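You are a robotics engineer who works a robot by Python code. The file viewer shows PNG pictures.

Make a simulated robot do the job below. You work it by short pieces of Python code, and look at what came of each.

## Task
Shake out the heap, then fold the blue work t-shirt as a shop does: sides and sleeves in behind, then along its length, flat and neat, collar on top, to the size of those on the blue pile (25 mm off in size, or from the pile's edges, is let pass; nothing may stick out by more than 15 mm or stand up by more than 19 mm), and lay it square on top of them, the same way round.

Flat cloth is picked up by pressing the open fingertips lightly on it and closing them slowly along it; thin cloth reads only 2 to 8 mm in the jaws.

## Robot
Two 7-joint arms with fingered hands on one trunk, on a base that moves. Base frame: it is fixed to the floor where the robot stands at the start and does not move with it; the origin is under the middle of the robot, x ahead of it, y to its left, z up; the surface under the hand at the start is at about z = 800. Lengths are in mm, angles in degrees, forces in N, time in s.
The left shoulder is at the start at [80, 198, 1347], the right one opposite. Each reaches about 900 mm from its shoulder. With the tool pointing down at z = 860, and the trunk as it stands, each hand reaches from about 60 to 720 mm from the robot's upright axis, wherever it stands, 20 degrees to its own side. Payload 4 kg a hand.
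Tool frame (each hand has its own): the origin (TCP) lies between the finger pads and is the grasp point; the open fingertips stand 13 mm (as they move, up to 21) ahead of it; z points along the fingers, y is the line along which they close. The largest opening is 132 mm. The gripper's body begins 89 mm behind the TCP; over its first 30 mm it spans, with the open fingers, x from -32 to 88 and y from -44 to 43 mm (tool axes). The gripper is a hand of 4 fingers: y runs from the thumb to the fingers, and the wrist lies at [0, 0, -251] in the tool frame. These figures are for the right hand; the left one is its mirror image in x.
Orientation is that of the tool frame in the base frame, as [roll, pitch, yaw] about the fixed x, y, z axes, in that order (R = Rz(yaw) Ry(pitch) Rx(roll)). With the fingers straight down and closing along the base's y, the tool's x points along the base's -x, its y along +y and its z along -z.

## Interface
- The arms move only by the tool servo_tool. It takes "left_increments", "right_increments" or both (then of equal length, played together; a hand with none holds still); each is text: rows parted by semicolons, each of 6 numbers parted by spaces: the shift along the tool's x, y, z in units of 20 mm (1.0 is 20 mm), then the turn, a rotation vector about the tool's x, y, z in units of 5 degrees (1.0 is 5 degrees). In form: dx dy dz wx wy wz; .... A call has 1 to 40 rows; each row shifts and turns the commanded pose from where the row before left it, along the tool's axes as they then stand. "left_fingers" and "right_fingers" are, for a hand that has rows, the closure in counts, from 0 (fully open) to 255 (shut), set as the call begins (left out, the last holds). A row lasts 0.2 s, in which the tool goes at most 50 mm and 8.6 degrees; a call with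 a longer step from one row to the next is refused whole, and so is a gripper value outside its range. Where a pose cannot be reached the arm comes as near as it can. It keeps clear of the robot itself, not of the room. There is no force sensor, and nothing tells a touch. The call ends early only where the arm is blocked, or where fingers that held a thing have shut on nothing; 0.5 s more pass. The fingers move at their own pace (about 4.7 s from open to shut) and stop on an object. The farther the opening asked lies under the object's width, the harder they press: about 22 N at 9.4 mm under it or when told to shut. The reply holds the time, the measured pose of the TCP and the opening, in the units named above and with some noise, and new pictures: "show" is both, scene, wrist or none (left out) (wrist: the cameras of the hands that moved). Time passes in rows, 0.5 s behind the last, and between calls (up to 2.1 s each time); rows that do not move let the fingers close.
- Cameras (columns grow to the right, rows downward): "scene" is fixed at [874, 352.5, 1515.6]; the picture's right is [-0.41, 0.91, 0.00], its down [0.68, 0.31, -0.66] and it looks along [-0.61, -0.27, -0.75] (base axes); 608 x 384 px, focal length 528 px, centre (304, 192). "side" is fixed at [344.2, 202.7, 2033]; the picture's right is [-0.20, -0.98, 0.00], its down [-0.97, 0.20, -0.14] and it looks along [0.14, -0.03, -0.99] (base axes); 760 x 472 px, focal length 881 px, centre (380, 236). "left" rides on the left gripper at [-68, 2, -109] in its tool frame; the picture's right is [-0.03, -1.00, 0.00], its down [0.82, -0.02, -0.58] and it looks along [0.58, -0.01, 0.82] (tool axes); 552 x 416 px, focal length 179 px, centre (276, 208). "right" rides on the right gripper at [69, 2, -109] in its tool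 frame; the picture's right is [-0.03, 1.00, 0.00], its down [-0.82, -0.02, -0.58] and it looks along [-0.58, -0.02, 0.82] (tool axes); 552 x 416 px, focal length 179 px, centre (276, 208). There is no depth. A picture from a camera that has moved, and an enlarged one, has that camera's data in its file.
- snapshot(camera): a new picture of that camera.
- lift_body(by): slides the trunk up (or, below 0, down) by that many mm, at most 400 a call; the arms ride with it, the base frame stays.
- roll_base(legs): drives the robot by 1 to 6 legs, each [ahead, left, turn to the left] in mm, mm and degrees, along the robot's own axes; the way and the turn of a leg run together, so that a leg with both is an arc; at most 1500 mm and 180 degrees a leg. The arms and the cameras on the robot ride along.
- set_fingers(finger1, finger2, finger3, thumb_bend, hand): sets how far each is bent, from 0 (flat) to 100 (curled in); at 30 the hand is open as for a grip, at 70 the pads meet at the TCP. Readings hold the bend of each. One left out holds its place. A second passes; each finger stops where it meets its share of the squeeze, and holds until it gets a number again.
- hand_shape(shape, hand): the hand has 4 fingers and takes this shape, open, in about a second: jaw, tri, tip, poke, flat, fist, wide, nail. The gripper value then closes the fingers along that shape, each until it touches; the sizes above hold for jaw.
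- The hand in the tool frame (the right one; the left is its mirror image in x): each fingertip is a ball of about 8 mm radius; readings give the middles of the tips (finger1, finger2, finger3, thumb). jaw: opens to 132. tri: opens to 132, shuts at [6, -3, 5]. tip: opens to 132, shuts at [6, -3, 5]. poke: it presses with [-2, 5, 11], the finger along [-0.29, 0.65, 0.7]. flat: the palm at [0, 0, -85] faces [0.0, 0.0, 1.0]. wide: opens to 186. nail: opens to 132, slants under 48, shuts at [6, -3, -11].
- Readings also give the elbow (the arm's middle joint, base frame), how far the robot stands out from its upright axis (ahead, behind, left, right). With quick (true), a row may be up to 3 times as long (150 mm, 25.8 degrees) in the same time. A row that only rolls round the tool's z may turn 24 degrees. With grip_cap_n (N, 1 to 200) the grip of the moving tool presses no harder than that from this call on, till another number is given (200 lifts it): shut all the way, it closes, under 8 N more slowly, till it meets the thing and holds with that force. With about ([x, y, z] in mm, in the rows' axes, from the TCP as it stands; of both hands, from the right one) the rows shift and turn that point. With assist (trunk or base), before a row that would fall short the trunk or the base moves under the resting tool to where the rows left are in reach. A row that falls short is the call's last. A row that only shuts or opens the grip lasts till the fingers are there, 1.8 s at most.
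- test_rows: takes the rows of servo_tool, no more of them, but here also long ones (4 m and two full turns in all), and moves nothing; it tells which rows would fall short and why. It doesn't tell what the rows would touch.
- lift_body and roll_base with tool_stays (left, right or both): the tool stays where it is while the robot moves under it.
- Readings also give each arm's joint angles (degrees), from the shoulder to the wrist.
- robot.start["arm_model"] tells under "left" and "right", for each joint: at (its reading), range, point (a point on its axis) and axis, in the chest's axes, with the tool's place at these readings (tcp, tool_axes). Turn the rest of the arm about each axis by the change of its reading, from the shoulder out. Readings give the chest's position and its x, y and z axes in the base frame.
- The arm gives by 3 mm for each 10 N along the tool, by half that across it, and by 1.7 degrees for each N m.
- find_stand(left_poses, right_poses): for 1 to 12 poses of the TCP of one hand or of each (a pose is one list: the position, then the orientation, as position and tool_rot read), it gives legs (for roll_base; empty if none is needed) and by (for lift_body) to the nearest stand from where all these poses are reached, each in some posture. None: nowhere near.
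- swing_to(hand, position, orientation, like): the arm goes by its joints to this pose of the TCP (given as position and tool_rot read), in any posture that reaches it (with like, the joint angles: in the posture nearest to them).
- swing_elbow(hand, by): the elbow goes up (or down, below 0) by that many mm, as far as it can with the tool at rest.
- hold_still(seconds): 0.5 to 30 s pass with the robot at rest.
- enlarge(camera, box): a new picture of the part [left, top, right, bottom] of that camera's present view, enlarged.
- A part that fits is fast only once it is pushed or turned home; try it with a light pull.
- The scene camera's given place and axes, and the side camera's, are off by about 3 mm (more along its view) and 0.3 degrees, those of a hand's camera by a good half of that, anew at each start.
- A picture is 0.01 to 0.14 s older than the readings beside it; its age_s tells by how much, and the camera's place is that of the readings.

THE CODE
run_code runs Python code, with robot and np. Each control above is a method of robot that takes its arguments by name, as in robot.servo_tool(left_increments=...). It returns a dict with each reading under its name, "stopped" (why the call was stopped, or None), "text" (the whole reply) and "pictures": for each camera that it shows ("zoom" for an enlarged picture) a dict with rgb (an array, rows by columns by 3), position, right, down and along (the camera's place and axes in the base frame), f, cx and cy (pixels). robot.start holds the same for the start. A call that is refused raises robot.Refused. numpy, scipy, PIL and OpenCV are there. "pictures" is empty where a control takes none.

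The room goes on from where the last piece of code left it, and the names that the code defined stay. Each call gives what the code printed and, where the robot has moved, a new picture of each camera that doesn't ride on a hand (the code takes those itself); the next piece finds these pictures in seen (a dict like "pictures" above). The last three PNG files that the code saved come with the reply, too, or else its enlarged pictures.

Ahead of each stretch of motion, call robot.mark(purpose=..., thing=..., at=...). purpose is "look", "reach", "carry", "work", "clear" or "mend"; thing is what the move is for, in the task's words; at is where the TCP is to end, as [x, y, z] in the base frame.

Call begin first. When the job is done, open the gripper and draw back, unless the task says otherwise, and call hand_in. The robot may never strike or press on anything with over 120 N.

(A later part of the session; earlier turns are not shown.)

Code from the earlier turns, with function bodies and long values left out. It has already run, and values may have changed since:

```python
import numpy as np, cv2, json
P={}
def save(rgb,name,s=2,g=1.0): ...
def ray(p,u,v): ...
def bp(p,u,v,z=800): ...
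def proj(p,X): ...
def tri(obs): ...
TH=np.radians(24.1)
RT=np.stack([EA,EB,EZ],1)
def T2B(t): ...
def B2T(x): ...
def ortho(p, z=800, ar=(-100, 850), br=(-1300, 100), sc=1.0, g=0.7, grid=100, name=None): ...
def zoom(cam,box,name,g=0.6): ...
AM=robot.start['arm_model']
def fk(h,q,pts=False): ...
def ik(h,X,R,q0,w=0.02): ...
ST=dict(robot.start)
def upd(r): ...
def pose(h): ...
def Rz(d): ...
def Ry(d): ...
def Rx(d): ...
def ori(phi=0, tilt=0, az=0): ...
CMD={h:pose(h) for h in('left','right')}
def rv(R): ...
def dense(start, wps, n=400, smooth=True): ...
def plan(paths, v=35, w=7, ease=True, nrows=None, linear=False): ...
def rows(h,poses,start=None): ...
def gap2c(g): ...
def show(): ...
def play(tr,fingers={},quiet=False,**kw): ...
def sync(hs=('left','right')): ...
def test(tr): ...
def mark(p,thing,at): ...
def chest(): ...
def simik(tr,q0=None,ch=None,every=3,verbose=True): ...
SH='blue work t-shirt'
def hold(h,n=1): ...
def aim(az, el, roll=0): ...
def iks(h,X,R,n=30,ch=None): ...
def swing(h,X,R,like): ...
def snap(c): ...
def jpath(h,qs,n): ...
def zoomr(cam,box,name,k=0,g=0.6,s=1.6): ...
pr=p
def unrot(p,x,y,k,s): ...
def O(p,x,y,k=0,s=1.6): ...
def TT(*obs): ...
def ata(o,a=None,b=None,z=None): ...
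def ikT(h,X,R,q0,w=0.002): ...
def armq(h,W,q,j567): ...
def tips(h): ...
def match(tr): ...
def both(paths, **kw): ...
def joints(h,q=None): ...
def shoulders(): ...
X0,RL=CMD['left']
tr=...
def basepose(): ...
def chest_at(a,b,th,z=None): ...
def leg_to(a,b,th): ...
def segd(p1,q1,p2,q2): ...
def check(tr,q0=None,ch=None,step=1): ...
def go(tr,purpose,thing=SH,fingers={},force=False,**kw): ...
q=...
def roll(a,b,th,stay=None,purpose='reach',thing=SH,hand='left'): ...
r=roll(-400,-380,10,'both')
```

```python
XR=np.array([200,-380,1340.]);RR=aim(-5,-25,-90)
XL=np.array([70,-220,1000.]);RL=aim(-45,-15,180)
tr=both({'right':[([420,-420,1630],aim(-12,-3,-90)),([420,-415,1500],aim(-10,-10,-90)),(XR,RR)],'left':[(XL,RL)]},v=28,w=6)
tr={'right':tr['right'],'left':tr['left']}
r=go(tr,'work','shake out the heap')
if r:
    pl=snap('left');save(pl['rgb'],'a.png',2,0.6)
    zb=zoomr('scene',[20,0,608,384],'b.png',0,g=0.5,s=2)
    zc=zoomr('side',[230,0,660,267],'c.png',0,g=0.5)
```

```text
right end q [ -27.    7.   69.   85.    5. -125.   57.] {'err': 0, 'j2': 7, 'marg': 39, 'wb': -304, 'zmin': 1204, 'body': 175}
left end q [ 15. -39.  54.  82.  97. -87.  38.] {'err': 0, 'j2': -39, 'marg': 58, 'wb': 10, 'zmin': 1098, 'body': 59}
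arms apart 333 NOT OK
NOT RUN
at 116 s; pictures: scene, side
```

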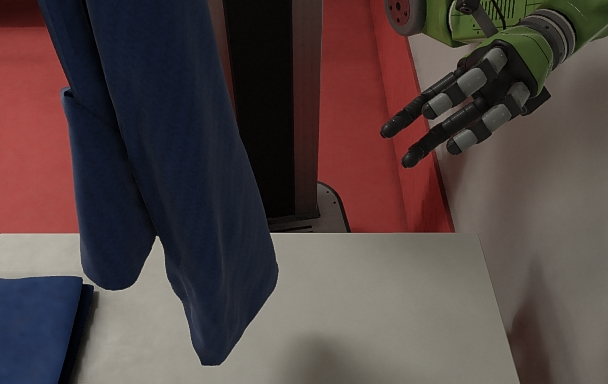

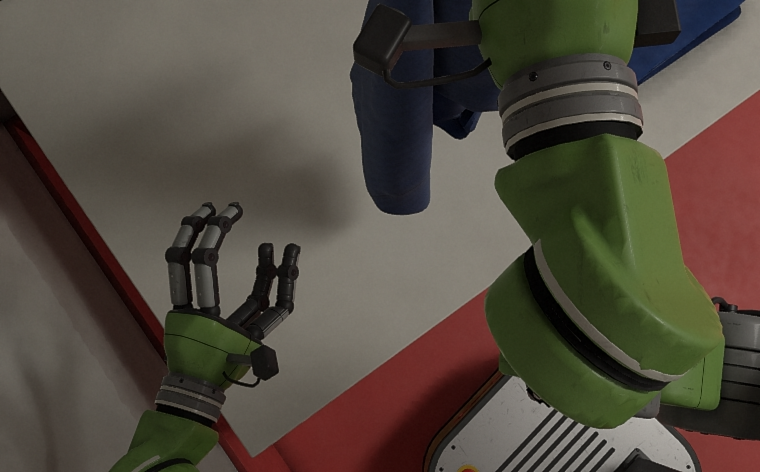

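```python
import inspect
def check(tr,q0=None,ch=None,step=1,quiet=False):
    cp,cR=ch or chest();n=max(len(p) for p in tr.values())
    q={h:np.array((q0 or {}).get(h,ST[h+'_joint angles']),float) for h in('left','right')}
    W={h:dict(err=0,j2=99,marg=99,wb=-1e4,zmin=1e4,body=1e4) for h in q};dmin=1e4
    for i in sorted(set(list(range(0,n,step))+[n-1])):
        CH={}
        for h in q:
            if h in tr:
                x,r=tr[h][min(i,len(tr[h])-1)]
                q[h],e,ea=ik(h,cR.T@(T2B(x)-cp),cR.T@RT@r,q[h]);W[h]['err']=max(W[h]['err'],e,ea)
            x,r,PP=fk(h,q[h],True);lo,hi=np.array(AM[h]['range']).T
            w=W[h];w['j2']=min(w['j2'],q[h][1]);w['marg']=min(w['marg'],np.minimum(q[h]-lo,hi-q[h])[[0,4,5,6]].min())
            for k in (2,3,5): w['body']=min(w['body'],np.hypot(PP[k][0]+70,PP[k][1]))
            pts=np.array([B2T(cp+cR@p) for p in [PP[1],PP[2],PP[3],PP[5],x-90*r[:,2],x]]);CH[h]=pts
            w['wb']=max(w['wb'],pts[:,1].max())
            for p in pts[1:4]:
                if p[0]>-80: w['zmin']=min(w['zmin'],p[2])
        dmin=min(dmin,min(segd(CH['left'][a],CH['left'][a+1],CH['right'][b],CH['right'][b+1]) for a in range(1,5) for b in range(1,5)))
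    ok=dmin>140
    for h in tr:
        w=W[h]
        if not quiet: print(h,'end q',q[h].round(),{k:round(float(v)) for k,v in w.items()})
        ok&=w['err']<2 and w['body']>150 and w['j2']>-48 and w['wb']<45 and w['zmin']>880
    if not quiet: print('arms apart',round(dmin),'OK' if ok else 'NOT OK')
    check.q=q;check.W=W;check.d=dmin
    return ok
XL=np.array([80,-225,1000.])
tr=both({'right':[([420,-420,1630],aim(-12,-3,-90)),([420,-415,1500],aim(-10,-10,-90)),(XR,RR)],'left':[(XL,RL)]},v=28,w=6)
r=go(tr,'work','shake out the heap')
if r:
    pl=snap('left');save(pl['rgb'],'a.png',2,0.6)
    zb=zoomr('scene',[20,0,608,384],'b.png',0,g=0.5,s=2)
    zc=zoomr('side',[230,0,660,267],'c.png',0,g=0.5)
```

```text
right end q [ -27.    7.   69.   85.    5. -125.   57.] {'err': 0, 'j2': 7, 'marg': 39, 'wb': -304, 'zmin': 1204, 'body': 251}
left end q [ 14. -37.  54.  81.  96. -85.  38.] {'err': 0, 'j2': -37, 'marg': 58, 'wb': 10, 'zmin': 1085, 'body': 179}
arms apart 334 OK
t 122.3 rows 26
left [  80.  -225.5 1000.5] err [-0.  -0.5  0.5] 0.3 deg gap 70.6 q [13.6, -38.6, 55.8, 80.6, 96.0, -85.0, 37.9]
right [ 200.3 -380.3 1339.6] err [ 0.3 -0.3 -0.4] 0.1 deg gap 0.0 q [-27.3, 6.1, 70.6, 84.0, 5.3, -124.5, 56.6]
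at 124 s; pictures: scene, side, a.png, b.png, c.png
```

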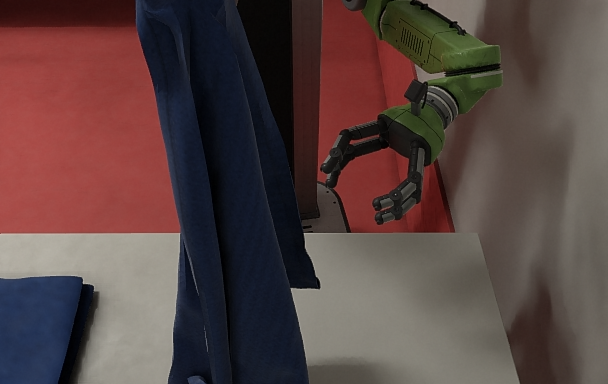

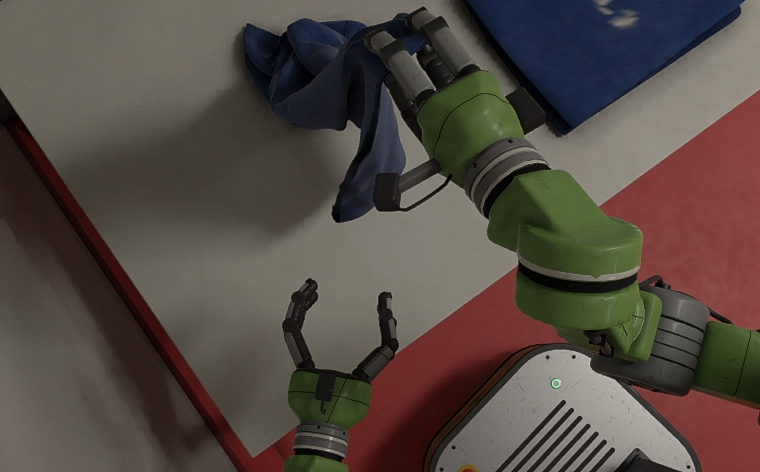

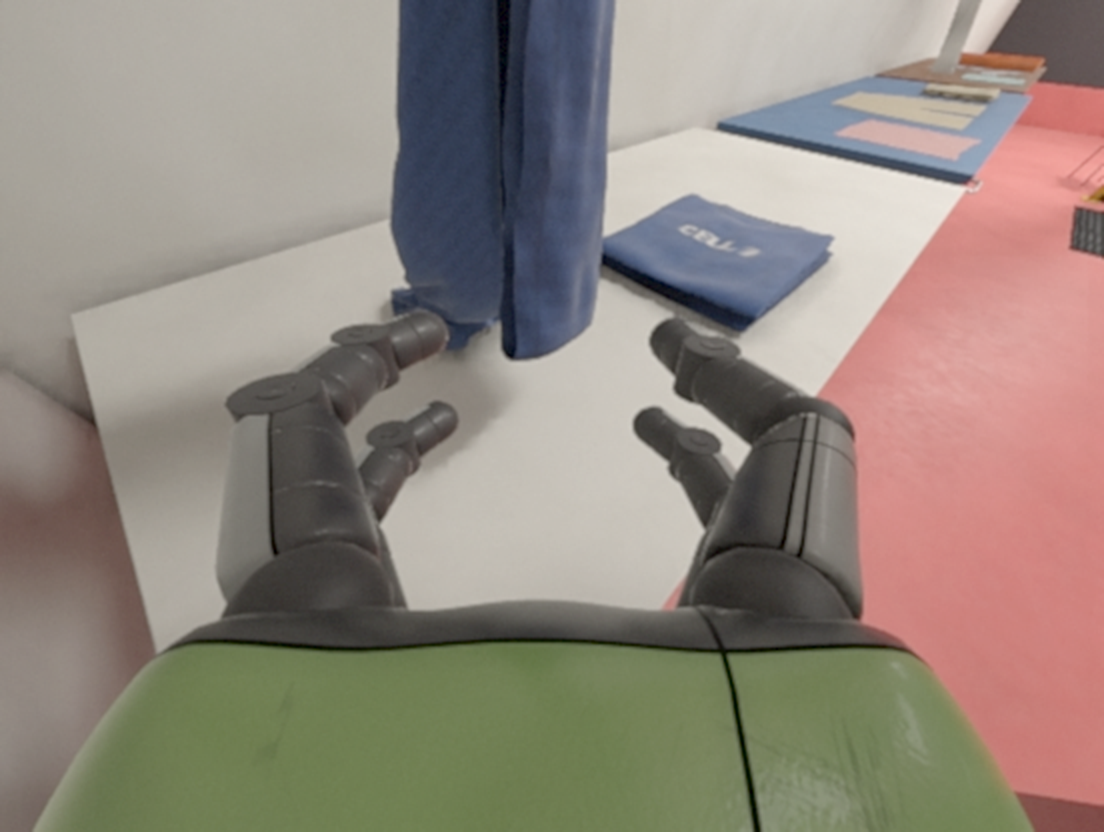

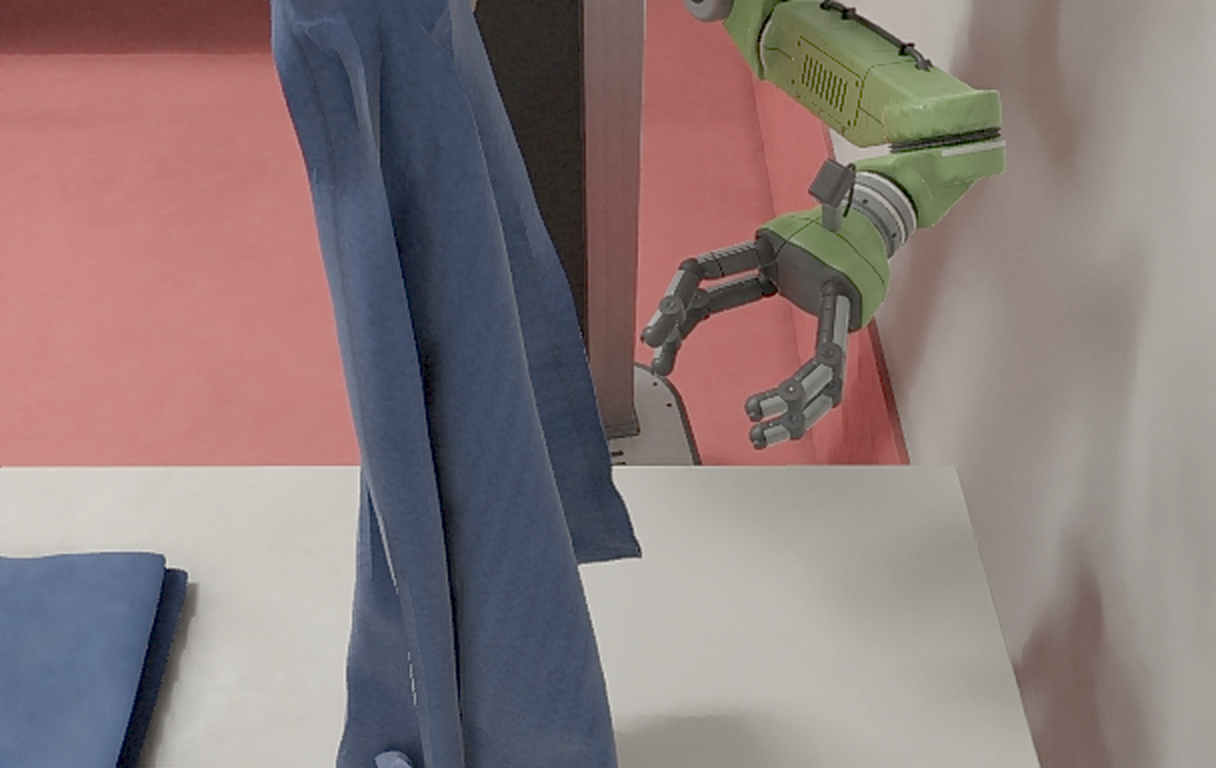

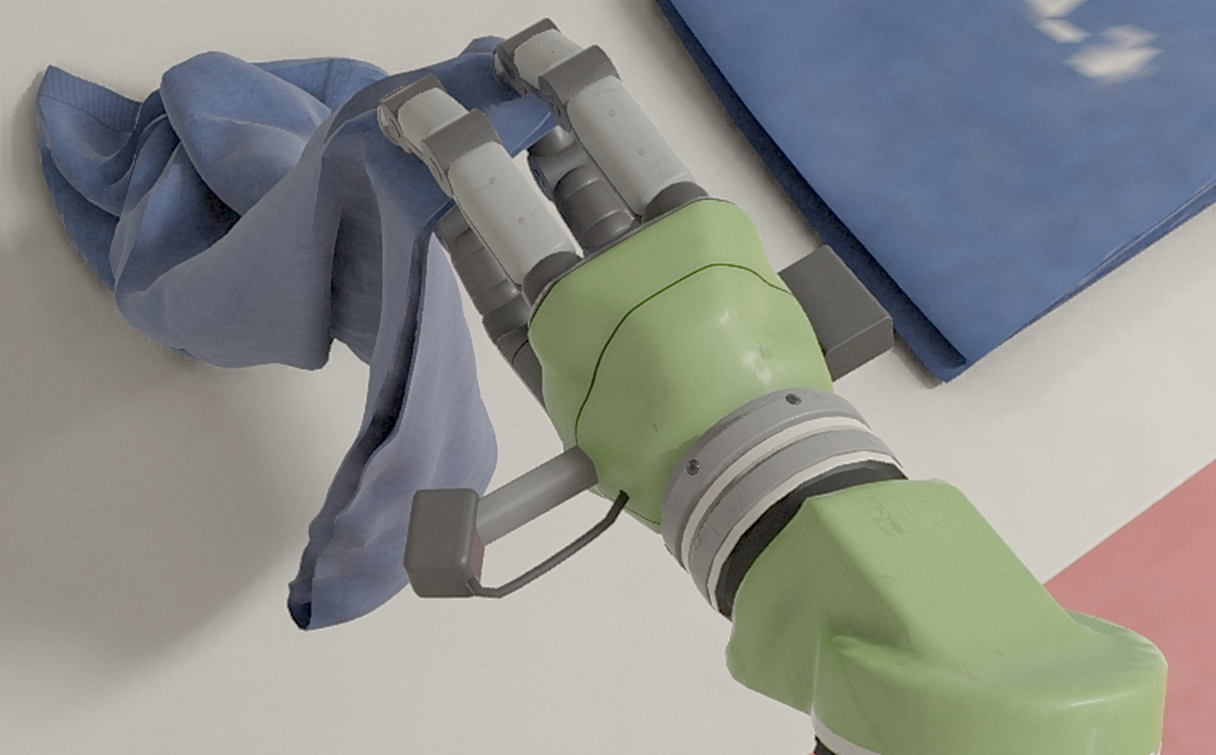

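```python
C,e=TT(O(pl,515,359,0,2),O(zb,641,557,0,2),O(zc,300,628));print(C,e)
print(TT(O(pl,560,346,0,2),O(zc,385,598)),TT(O(pl,592,320,0,2),O(zc,492,470)))
print('hem up',TT(O(zb,611,480,0,2),O(zc,312,525)),TT(O(zb,575,300,0,2),O(zc,375,390)))
za=zoomr('left',[200,90,340,195],'a.png',0,g=0.6,s=2)
```

```text
[ 173.  -276.8  929. ] [[-3.4, 0.1], [-1.2, -0.3], [4.4, 1.4]]
(array([ 163.3, -315.4,  925.1]), [[-1.5, -0.2], [2.9, 0.8]]) (array([ 190.2, -391.6,  896.7]), [[0.6, 0.1], [-1.5, -0.4]])
hem up (array([ 190.5, -296.3, 1036.2]), [[-1.2, -0.1], [-1.9, 1.2]]) (array([ 190.2, -322. , 1177.5]), [[-11.0, -1.5], [-15.4, 9.8]])
at 124 s; pictures: a.png
```

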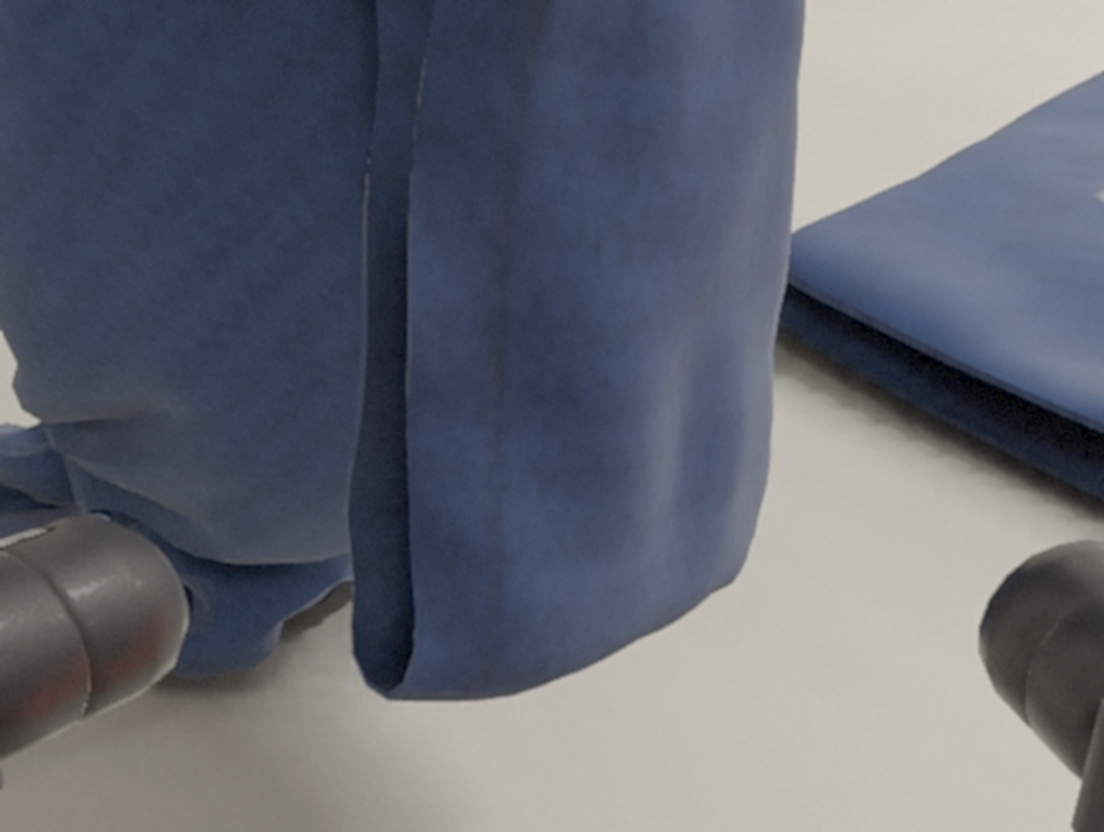

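```python
Rg=aim(-82,-10,180);G=np.array([172,-297,957.])
tr=plan({'left':[(G-Rg[:,2]*70,Rg),(G,Rg)]},v=25,w=6)
r=go(tr,'reach',fingers={'left':gap2c(55)})
if r:
    za=zoomr('left',[120,60,432,295],'a.png',0,s=2)
    zb=zoomr('scene',[230,190,420,310],'b.png',0,g=0.5,s=2)
```

```text
left end q [   3.   24.   24.   29.  117. -114.   24.] {'err': 0, 'j2': -35, 'marg': 40, 'wb': 14, 'zmin': 1001, 'body': 181}
arms apart 317 OK
t 126.6 rows 12
left [ 171.8 -297.   957.7] err [-0.2 -0.   0.7] 0.2 deg gap 55.4 q [3.3, 21.7, 27.3, 28.9, 116.4, -113.6, 24.4]
right [ 200.2 -380.2 1339.9] err [ 0.2 -0.2 -0.1] 0.1 deg gap 0.0 q [-27.4, 6.0, 70.7, 84.1, 5.2, -124.7, 56.6]
at 127 s; pictures: scene, side, a.png, b.png
```

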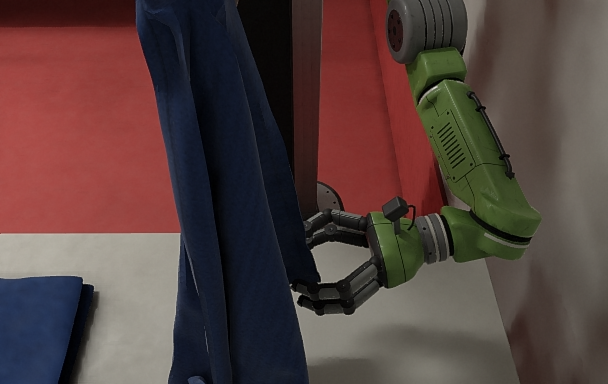

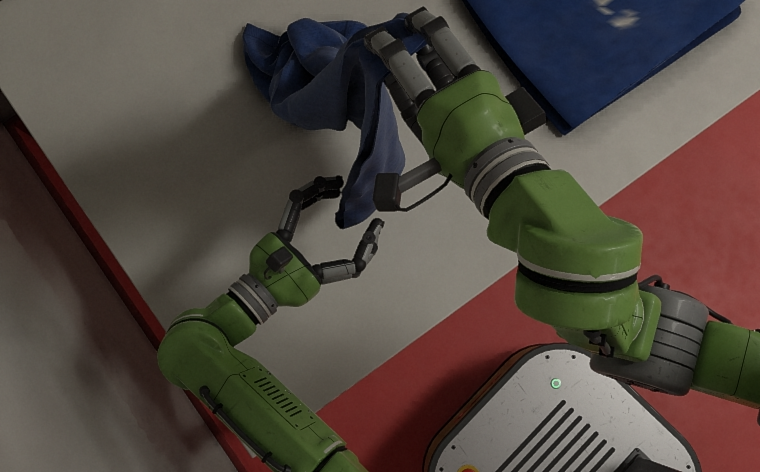

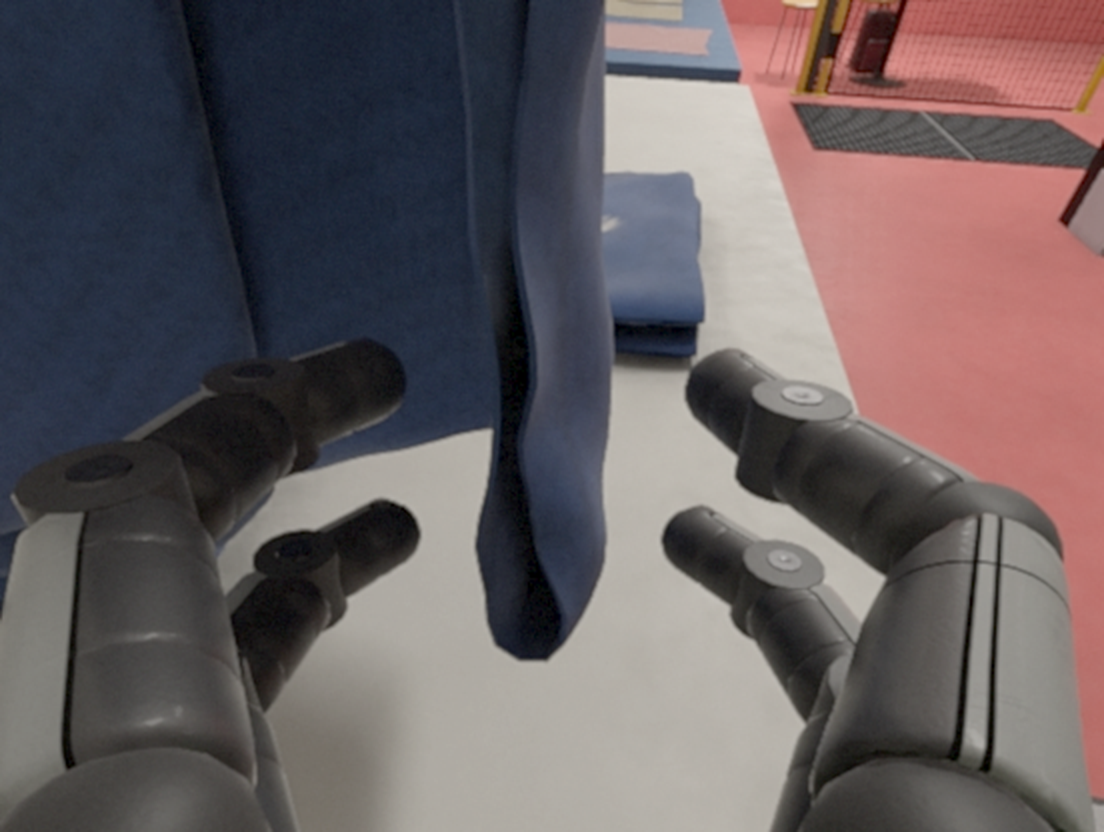

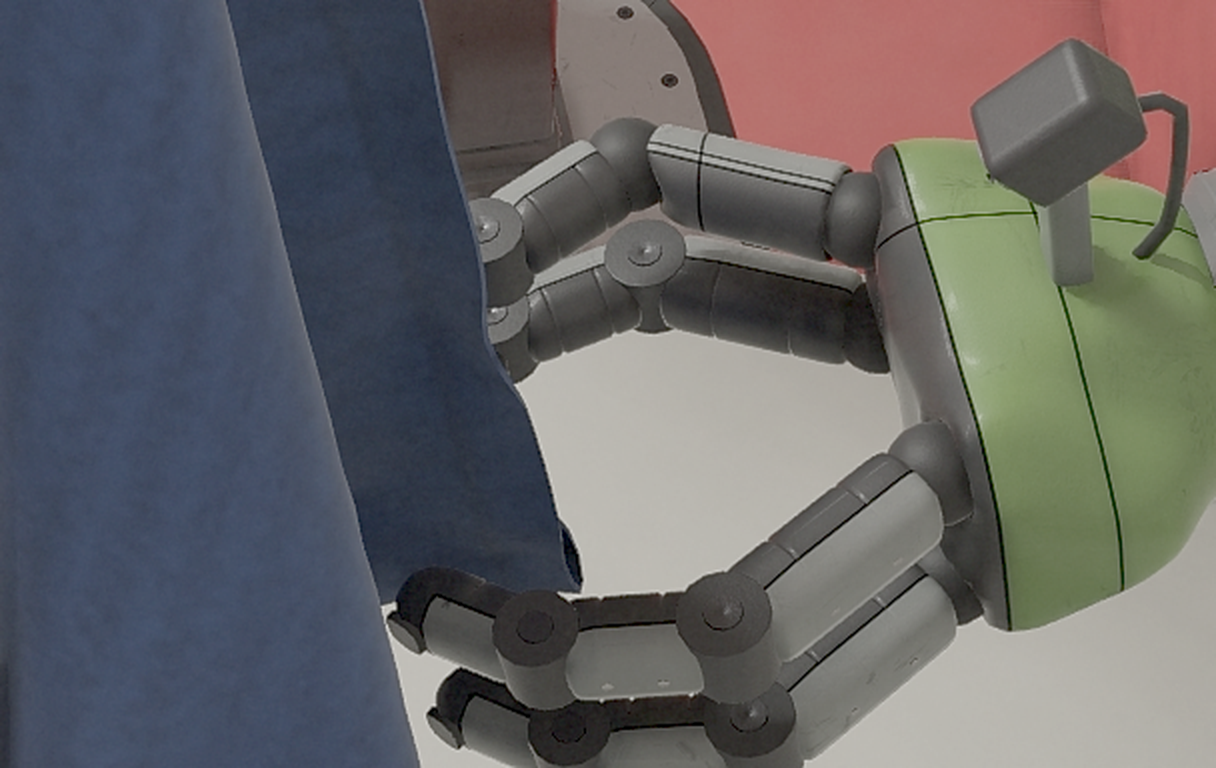

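```python
r=play({'left':hold('left',11)},{'left':255});print(ST['left_fingertips'])
za=zoomr('left',[120,60,432,295],'a.png',0,s=2)
XL=np.array([200,-135,1560.]);XR=np.array([200,-520,1560.])
RL=aim(-5,-8,-90);RR=aim(5,-8,-90)
tr=both({'left':[([180,-205,1200],aim(-45,-10,220)),(XL,RL)],'right':[([200,-450,1440],aim(0,-15,-90)),(XR,RR)]},v=32,w=7)
print([round(np.linalg.norm(a[0]-b[0])) for a,b in zip(tr['left'],tr['right'])]);check(tr)
```

```text
STOPPED stopped in row 3 (left hand): the arm was blocked; the commanded pose is now the measured one
clock: 130.7
left_position: [534.6, 199.4, 956.8]
left_tool_rot: [179.7, 79.9, 121.9]
left_finger_gap: 0.0
left_shape: jaw
left_bend: [70.0, 69.0, 70.0, 70.0]
left_fingertips: [[-17.5, 9.4, 4.8], [18.4, 8.2, 7.1], [17.5, -7.8, 7.2], [-19.8, -4.7, 6.4]]
left_joint angles: [3.4, 21.7, 27.3, 28.9, 116.4, -113.6, 24.3]
left_elbow: [169.0, 230.0, 1102.0]
right_position: [595.6, 135.0, 1339.4]
right_tool_rot: [115.0, 0.1, 109.1]
right_finger_gap: 0.0
right_shape: jaw
right_bend: [68.0, 70.0, 70.0, 70.0]
right_fingertips: [[17.6, 10.4, 7.0], [-18.1, 6.7, 5.7], [-18.3, -6.5, 5.7], [17.0, -4.0, 5.7]]
r
left [ 171.7 -297.1  956.8] err [0. 0. 0.] 0.0 deg gap 0.0 q [3.4, 21.7, 27.3, 28.9, 116.4, -113.6, 24.3]
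right [ 201.1 -380.8 1339.4] err [0. 0. 0.] 0.0 deg gap 0.0 q [-27.4, 6.1, 70.7, 84.1, 5.2, -124.7, 56.6]
[[-17.5, 9.4, 4.8], [18.4, 8.2, 7.1], [17.5, -7.8, 7.2], [-19.8, -4.7, 6.4]]
[389, 380, 369, 359, 351, 344, 339, 334, 331, 329, 328, 329, 331, 335, 339, 345, 352, 359, 367, 376, 382, 385]
left end q [   1.   35.   76.   63.   52. -112.   35.] {'err': 0, 'j2': -10, 'marg': 48, 'wb': -25, 'zmin': 1011, 'body': 224}
right end q [   6.   27.   86.   70.   45. -125.   44.] {'err': 0, 'j2': 6, 'marg': 38, 'wb': -364, 'zmin': 1264, 'body': 251}
arms apart 321 OK
at 131 s; pictures: scene, side, a.png
```

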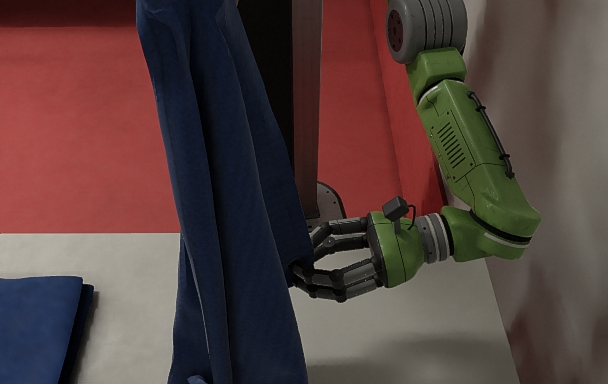

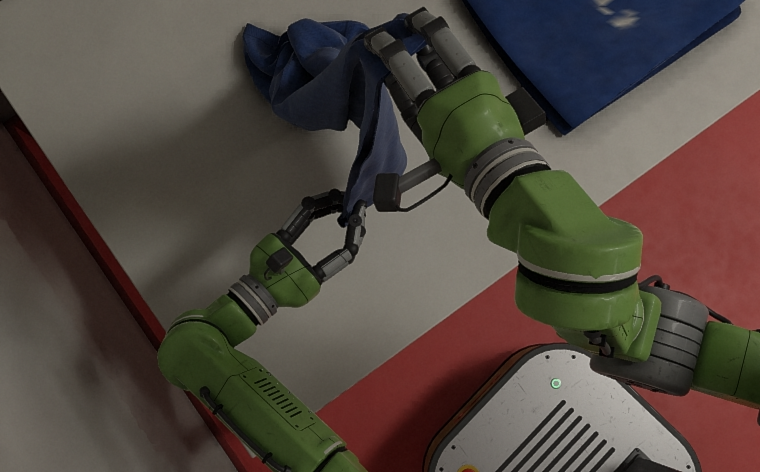

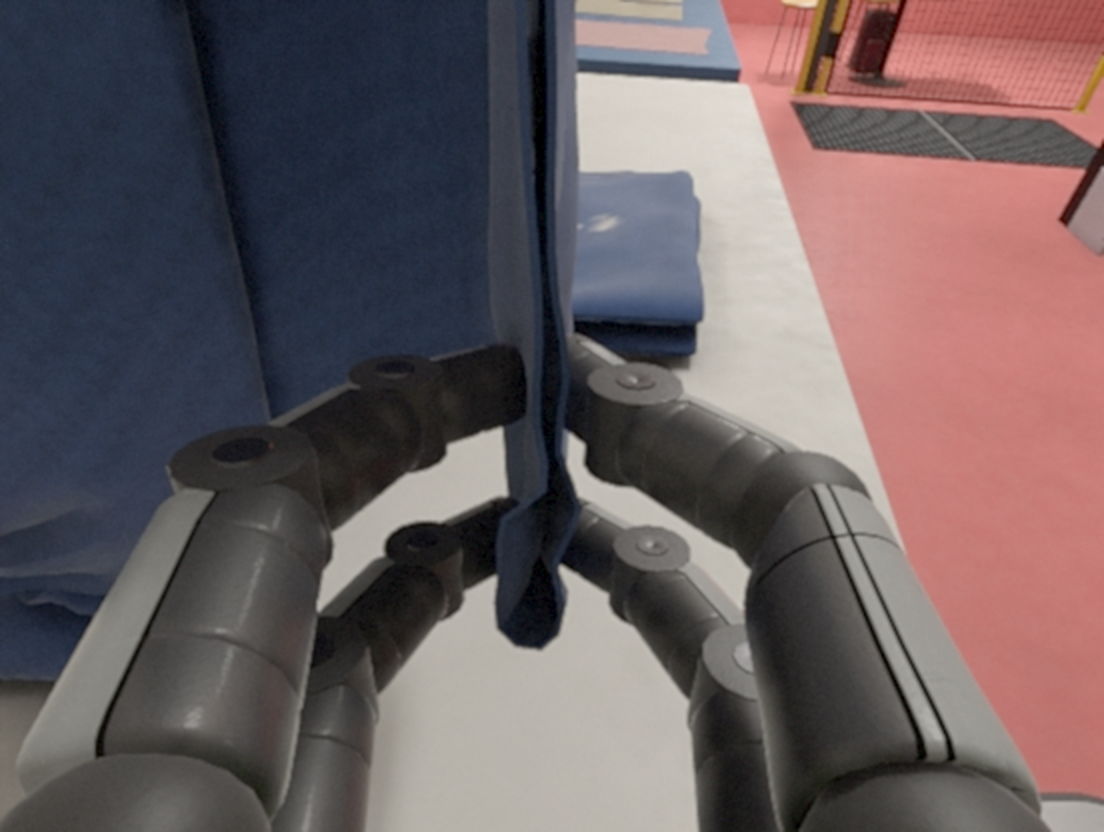

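```python
print(r['text'][-420:])
XL=np.array([200,-140,1560.]);XR=np.array([200,-520,1560.])
tr=both({'left':[([180,-210,1200],aim(-45,-10,220)),(XL,RL)],'right':[([200,-450,1435],aim(0,-15,-90)),(XR,RR)]},v=32,w=7)
for h in tr: tr[h]+=[tr[h][-1]]*3
r=go(tr,'work','shake out the heap')
if r:
    save(np.rot90(snap('left')['rgb'],-1),'a.png',2,0.6);save(np.rot90(snap('right')['rgb'],1),'b.png',2,0.6)
    zb=zoomr('scene',[0,0,608,384],'c.png',0,g=0.5,s=2)
```

```text
0, 1171.0]
left joints allow a turn about the tool's z of: [200.0, -150.0]
trunk travel left (down, up): [-751.0, 89.0]
robot x, y, heading: [45.5, -109.0, 33.9]
stands out: [640.0, 280.0, 280.0, 290.0]
chest position: [48.6, -105.5, 1341.0]
chest axes: [[0.828, 0.5607, -0.0031], [-0.5607, 0.828, 0.0], [0.0026, 0.0017, 1.0]]
stopped in row 3 (left hand): the arm was blocked; the commanded pose is now the measured one
left end q [  -0.   35.   76.   63.   51. -112.   35.] {'err': 0, 'j2': -11, 'marg': 48, 'wb': -29, 'zmin': 1011, 'body': 223}
right end q [   6.   26.   86.   70.   45. -125.   44.] {'err': 0, 'j2': 6, 'marg': 38, 'wb': -364, 'zmin': 1263, 'body': 251}
arms apart 321 OK
t 137.0 rows 25
left [ 198.3 -140.6 1561. ] err [-1.7 -0.6  1. ] 0.3 deg gap 0.0 q [-0.8, 33.8, 77.3, 62.7, 50.6, -112.2, 34.9]
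right [ 199.2 -519.2 1560.4] err [-0.8  0.8  0.4] 0.3 deg gap 0.0 q [5.7, 28.2, 83.2, 73.0, 46.5, -128.5, 46.0]
at 139 s; pictures: scene, side, a.png, b.png, c.png
```

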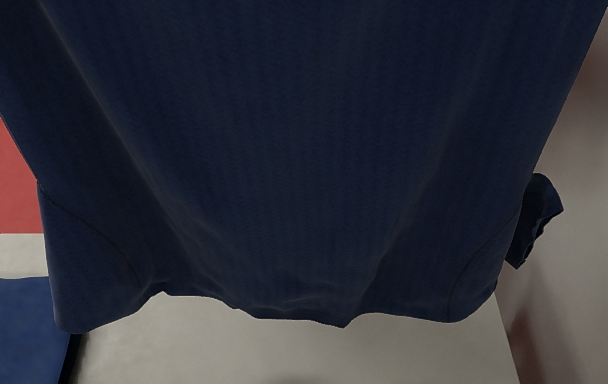

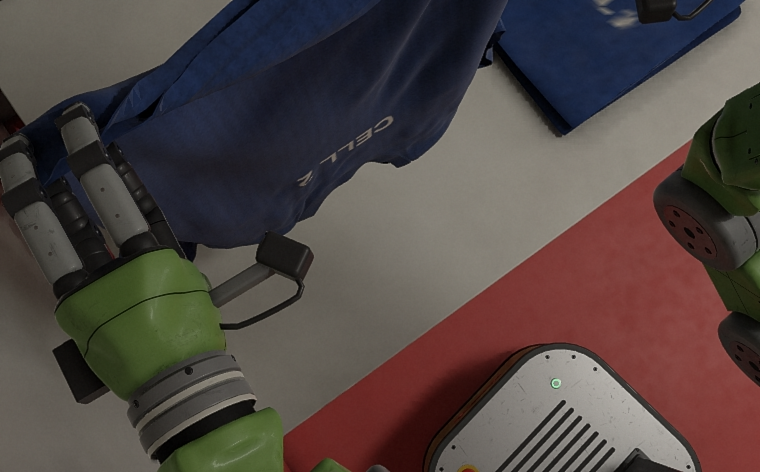

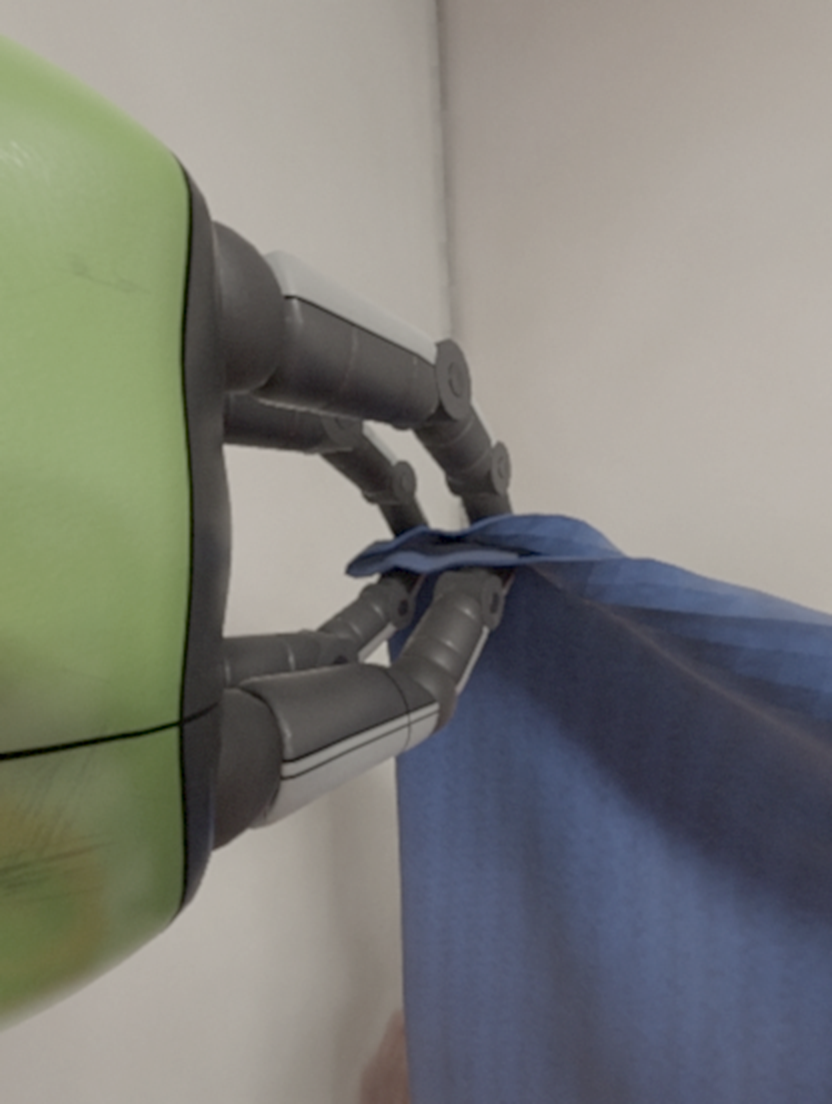

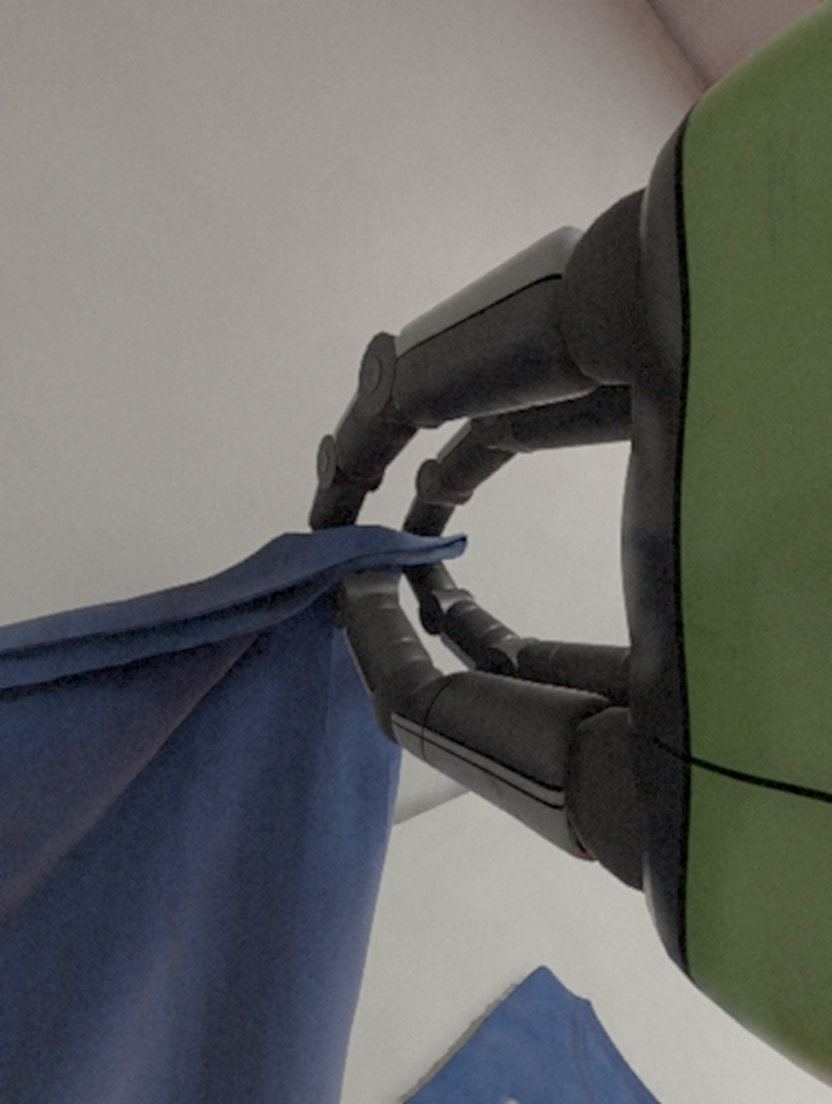

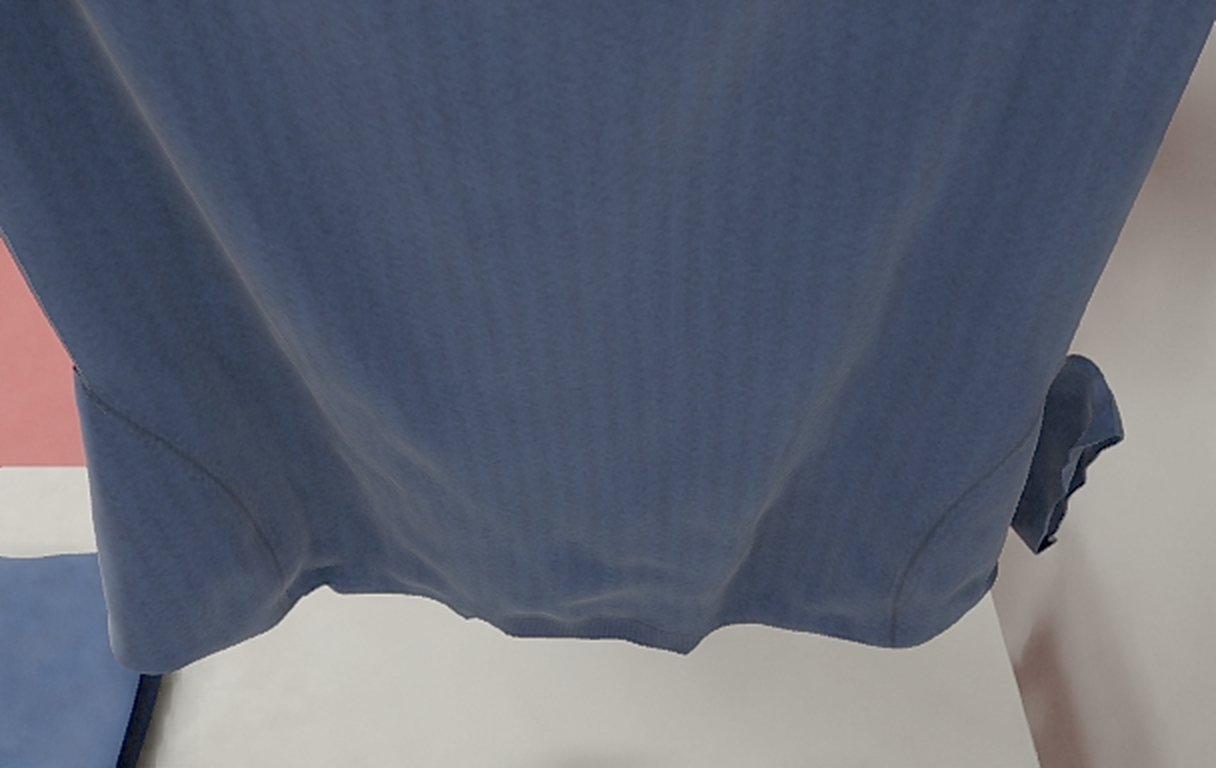

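```python
XL=np.array([230,-134,1560.]);XR=np.array([230,-526,1560.]);RL=aim(-3,-20,-90);RR=aim(3,-20,-90)
t0=both({'left':[(XL,RL)],'right':[(XR,RR)]},v=15,w=4)
offs=[[50,0,-100],[50,0,-100],[-40,0,10],[-40,0,10],[60,0,-90],[60,0,-90],[-50,0,0],[-50,0,0]]+[[-50,0,0]]*5
tr={'left':t0['left']+[(XL+o,RL) for o in offs],'right':t0['right']+[(XR+o,RR) for o in offs]}
r=go(tr,'work','shake out the heap',quick=True)
if r:
    zb=zoomr('scene',[0,0,608,384],'a.png',0,g=0.5,s=2)
    zc=zoomr('side',[100,0,600,310],'b.png',0,g=0.5)
    print(ST['left_fingertips'],ST['right_fingertips'])
```

```text
left end q [  -1.   41.   87.   42.   56. -126.   43.] {'err': 0, 'j2': 35, 'marg': 37, 'wb': -119, 'zmin': 1546, 'body': 310}
right end q [   5.   36.   92.   54.   57. -148.   60.] {'err': 0, 'j2': 26, 'marg': 16, 'wb': -520, 'zmin': 1254, 'body': 303}
arms apart 381 OK
t 143.4 rows 19
left [ 178.4 -134.8 1560.7] err [-1.6 -0.8  0.7] 0.3 deg gap 0.0 q [-1.1, 43.0, 81.7, 50.0, 59.7, -131.9, 46.8]
right [ 178.7 -525.  1560.2] err [-1.3  1.   0.2] 0.5 deg gap 0.0 q [5.2, 34.7, 94.2, 53.9, 58.1, -147.3, 59.8]
[[-17.8, 6.0, 3.6], [18.1, 7.3, 5.7], [18.0, -5.8, 6.1], [-18.4, -5.5, 6.8]] [[17.6, 10.4, 7.0], [-18.1, 6.7, 5.7], [-18.3, -6.5, 5.7], [17.0, -4.0, 5.7]]
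at 145 s; pictures: scene, side, a.png, b.png
```

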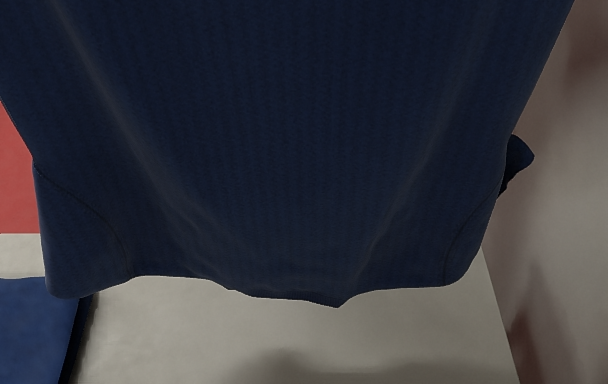

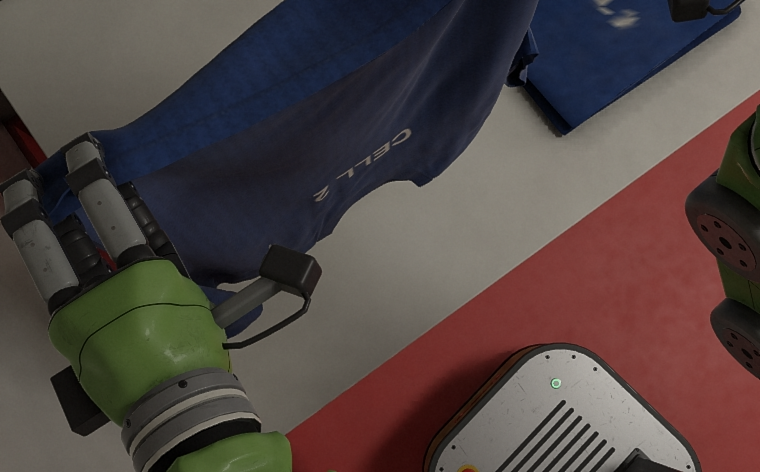

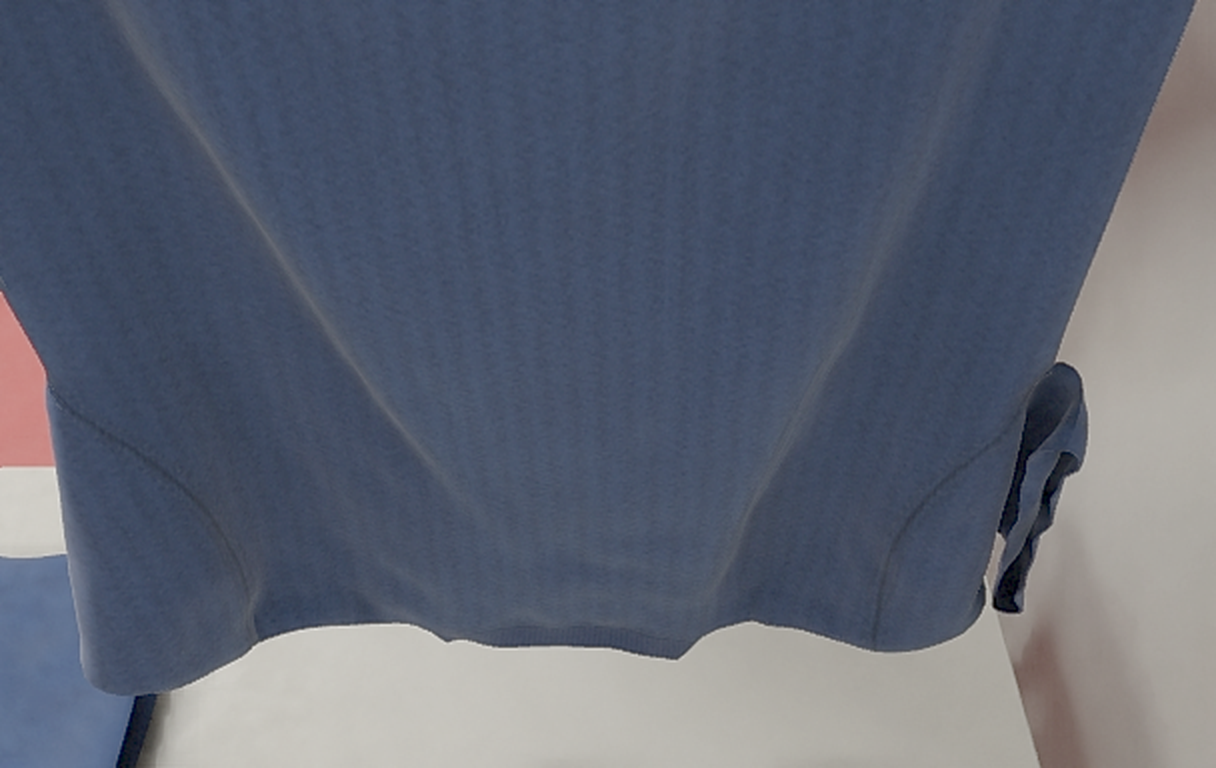

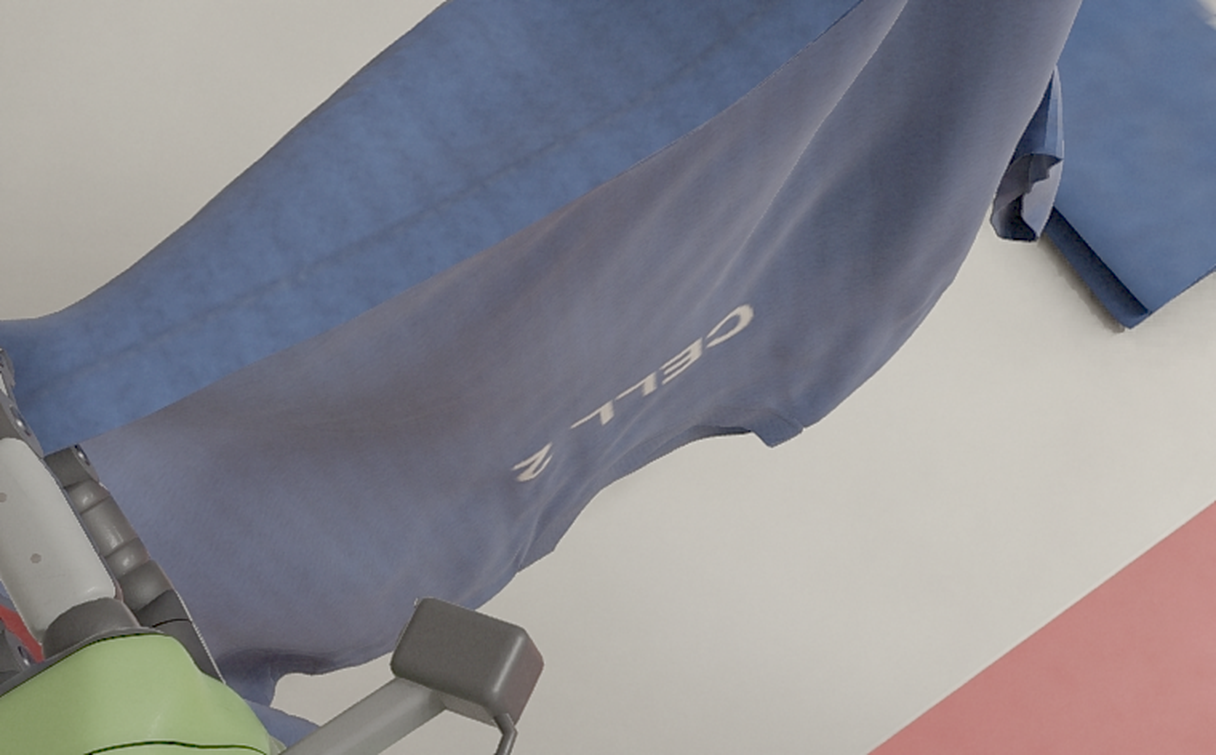

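```python
pl=snap('left');prr=snap('right')
print('collar pt',TT(O(zb,680,658,0,2),O(zc,553,548)),TT(O(zb,448,642,0,2),O(zc,790,437)))
print('armpits',ata(O(zb,48,388,0,2),a=200),ata(O(zb,1030,415,0,2),a=200))
# wall corner: two horizontal bearings
def bearing(p,u,v):
    o,d=ray(p,u,v);return B2T(o)[:2],(d@RT)[:2]
g=np.asarray(pl['rgb'],float).mean(2)
save(np.rot90(pl['rgb'],-1),'a.png',2,0.8)
zW=zoomr('right',[0,130,200,281],'b.png',1,g=0.6,s=2)
o1,d1=bearing(*O(pr,303,400,1,2));o3,d3=bearing(P['right'],1062/2,452/2)
print(o1,np.degrees(np.arctan2(d1[1],d1[0])),o3,np.degrees(np.arctan2(d3[1],d3[0])))
```

```text
collar pt (array([ 195.5, -256.7,  836.5]), [[-7.6, -1.2], [-10.7, 5.2]]) (array([ 170.8, -416.3,  809.1]), [[-1.3, -0.1], [-1.7, 1.3]])
armpits [ 200.  -573.2 1124.5] [ 200.   -82.4 1104.7]
[-117.3 -626.6] 39.582750179599316 [ 106.6 -454.5] 39.536139826312855
at 148 s; pictures: a.png, b.png
```

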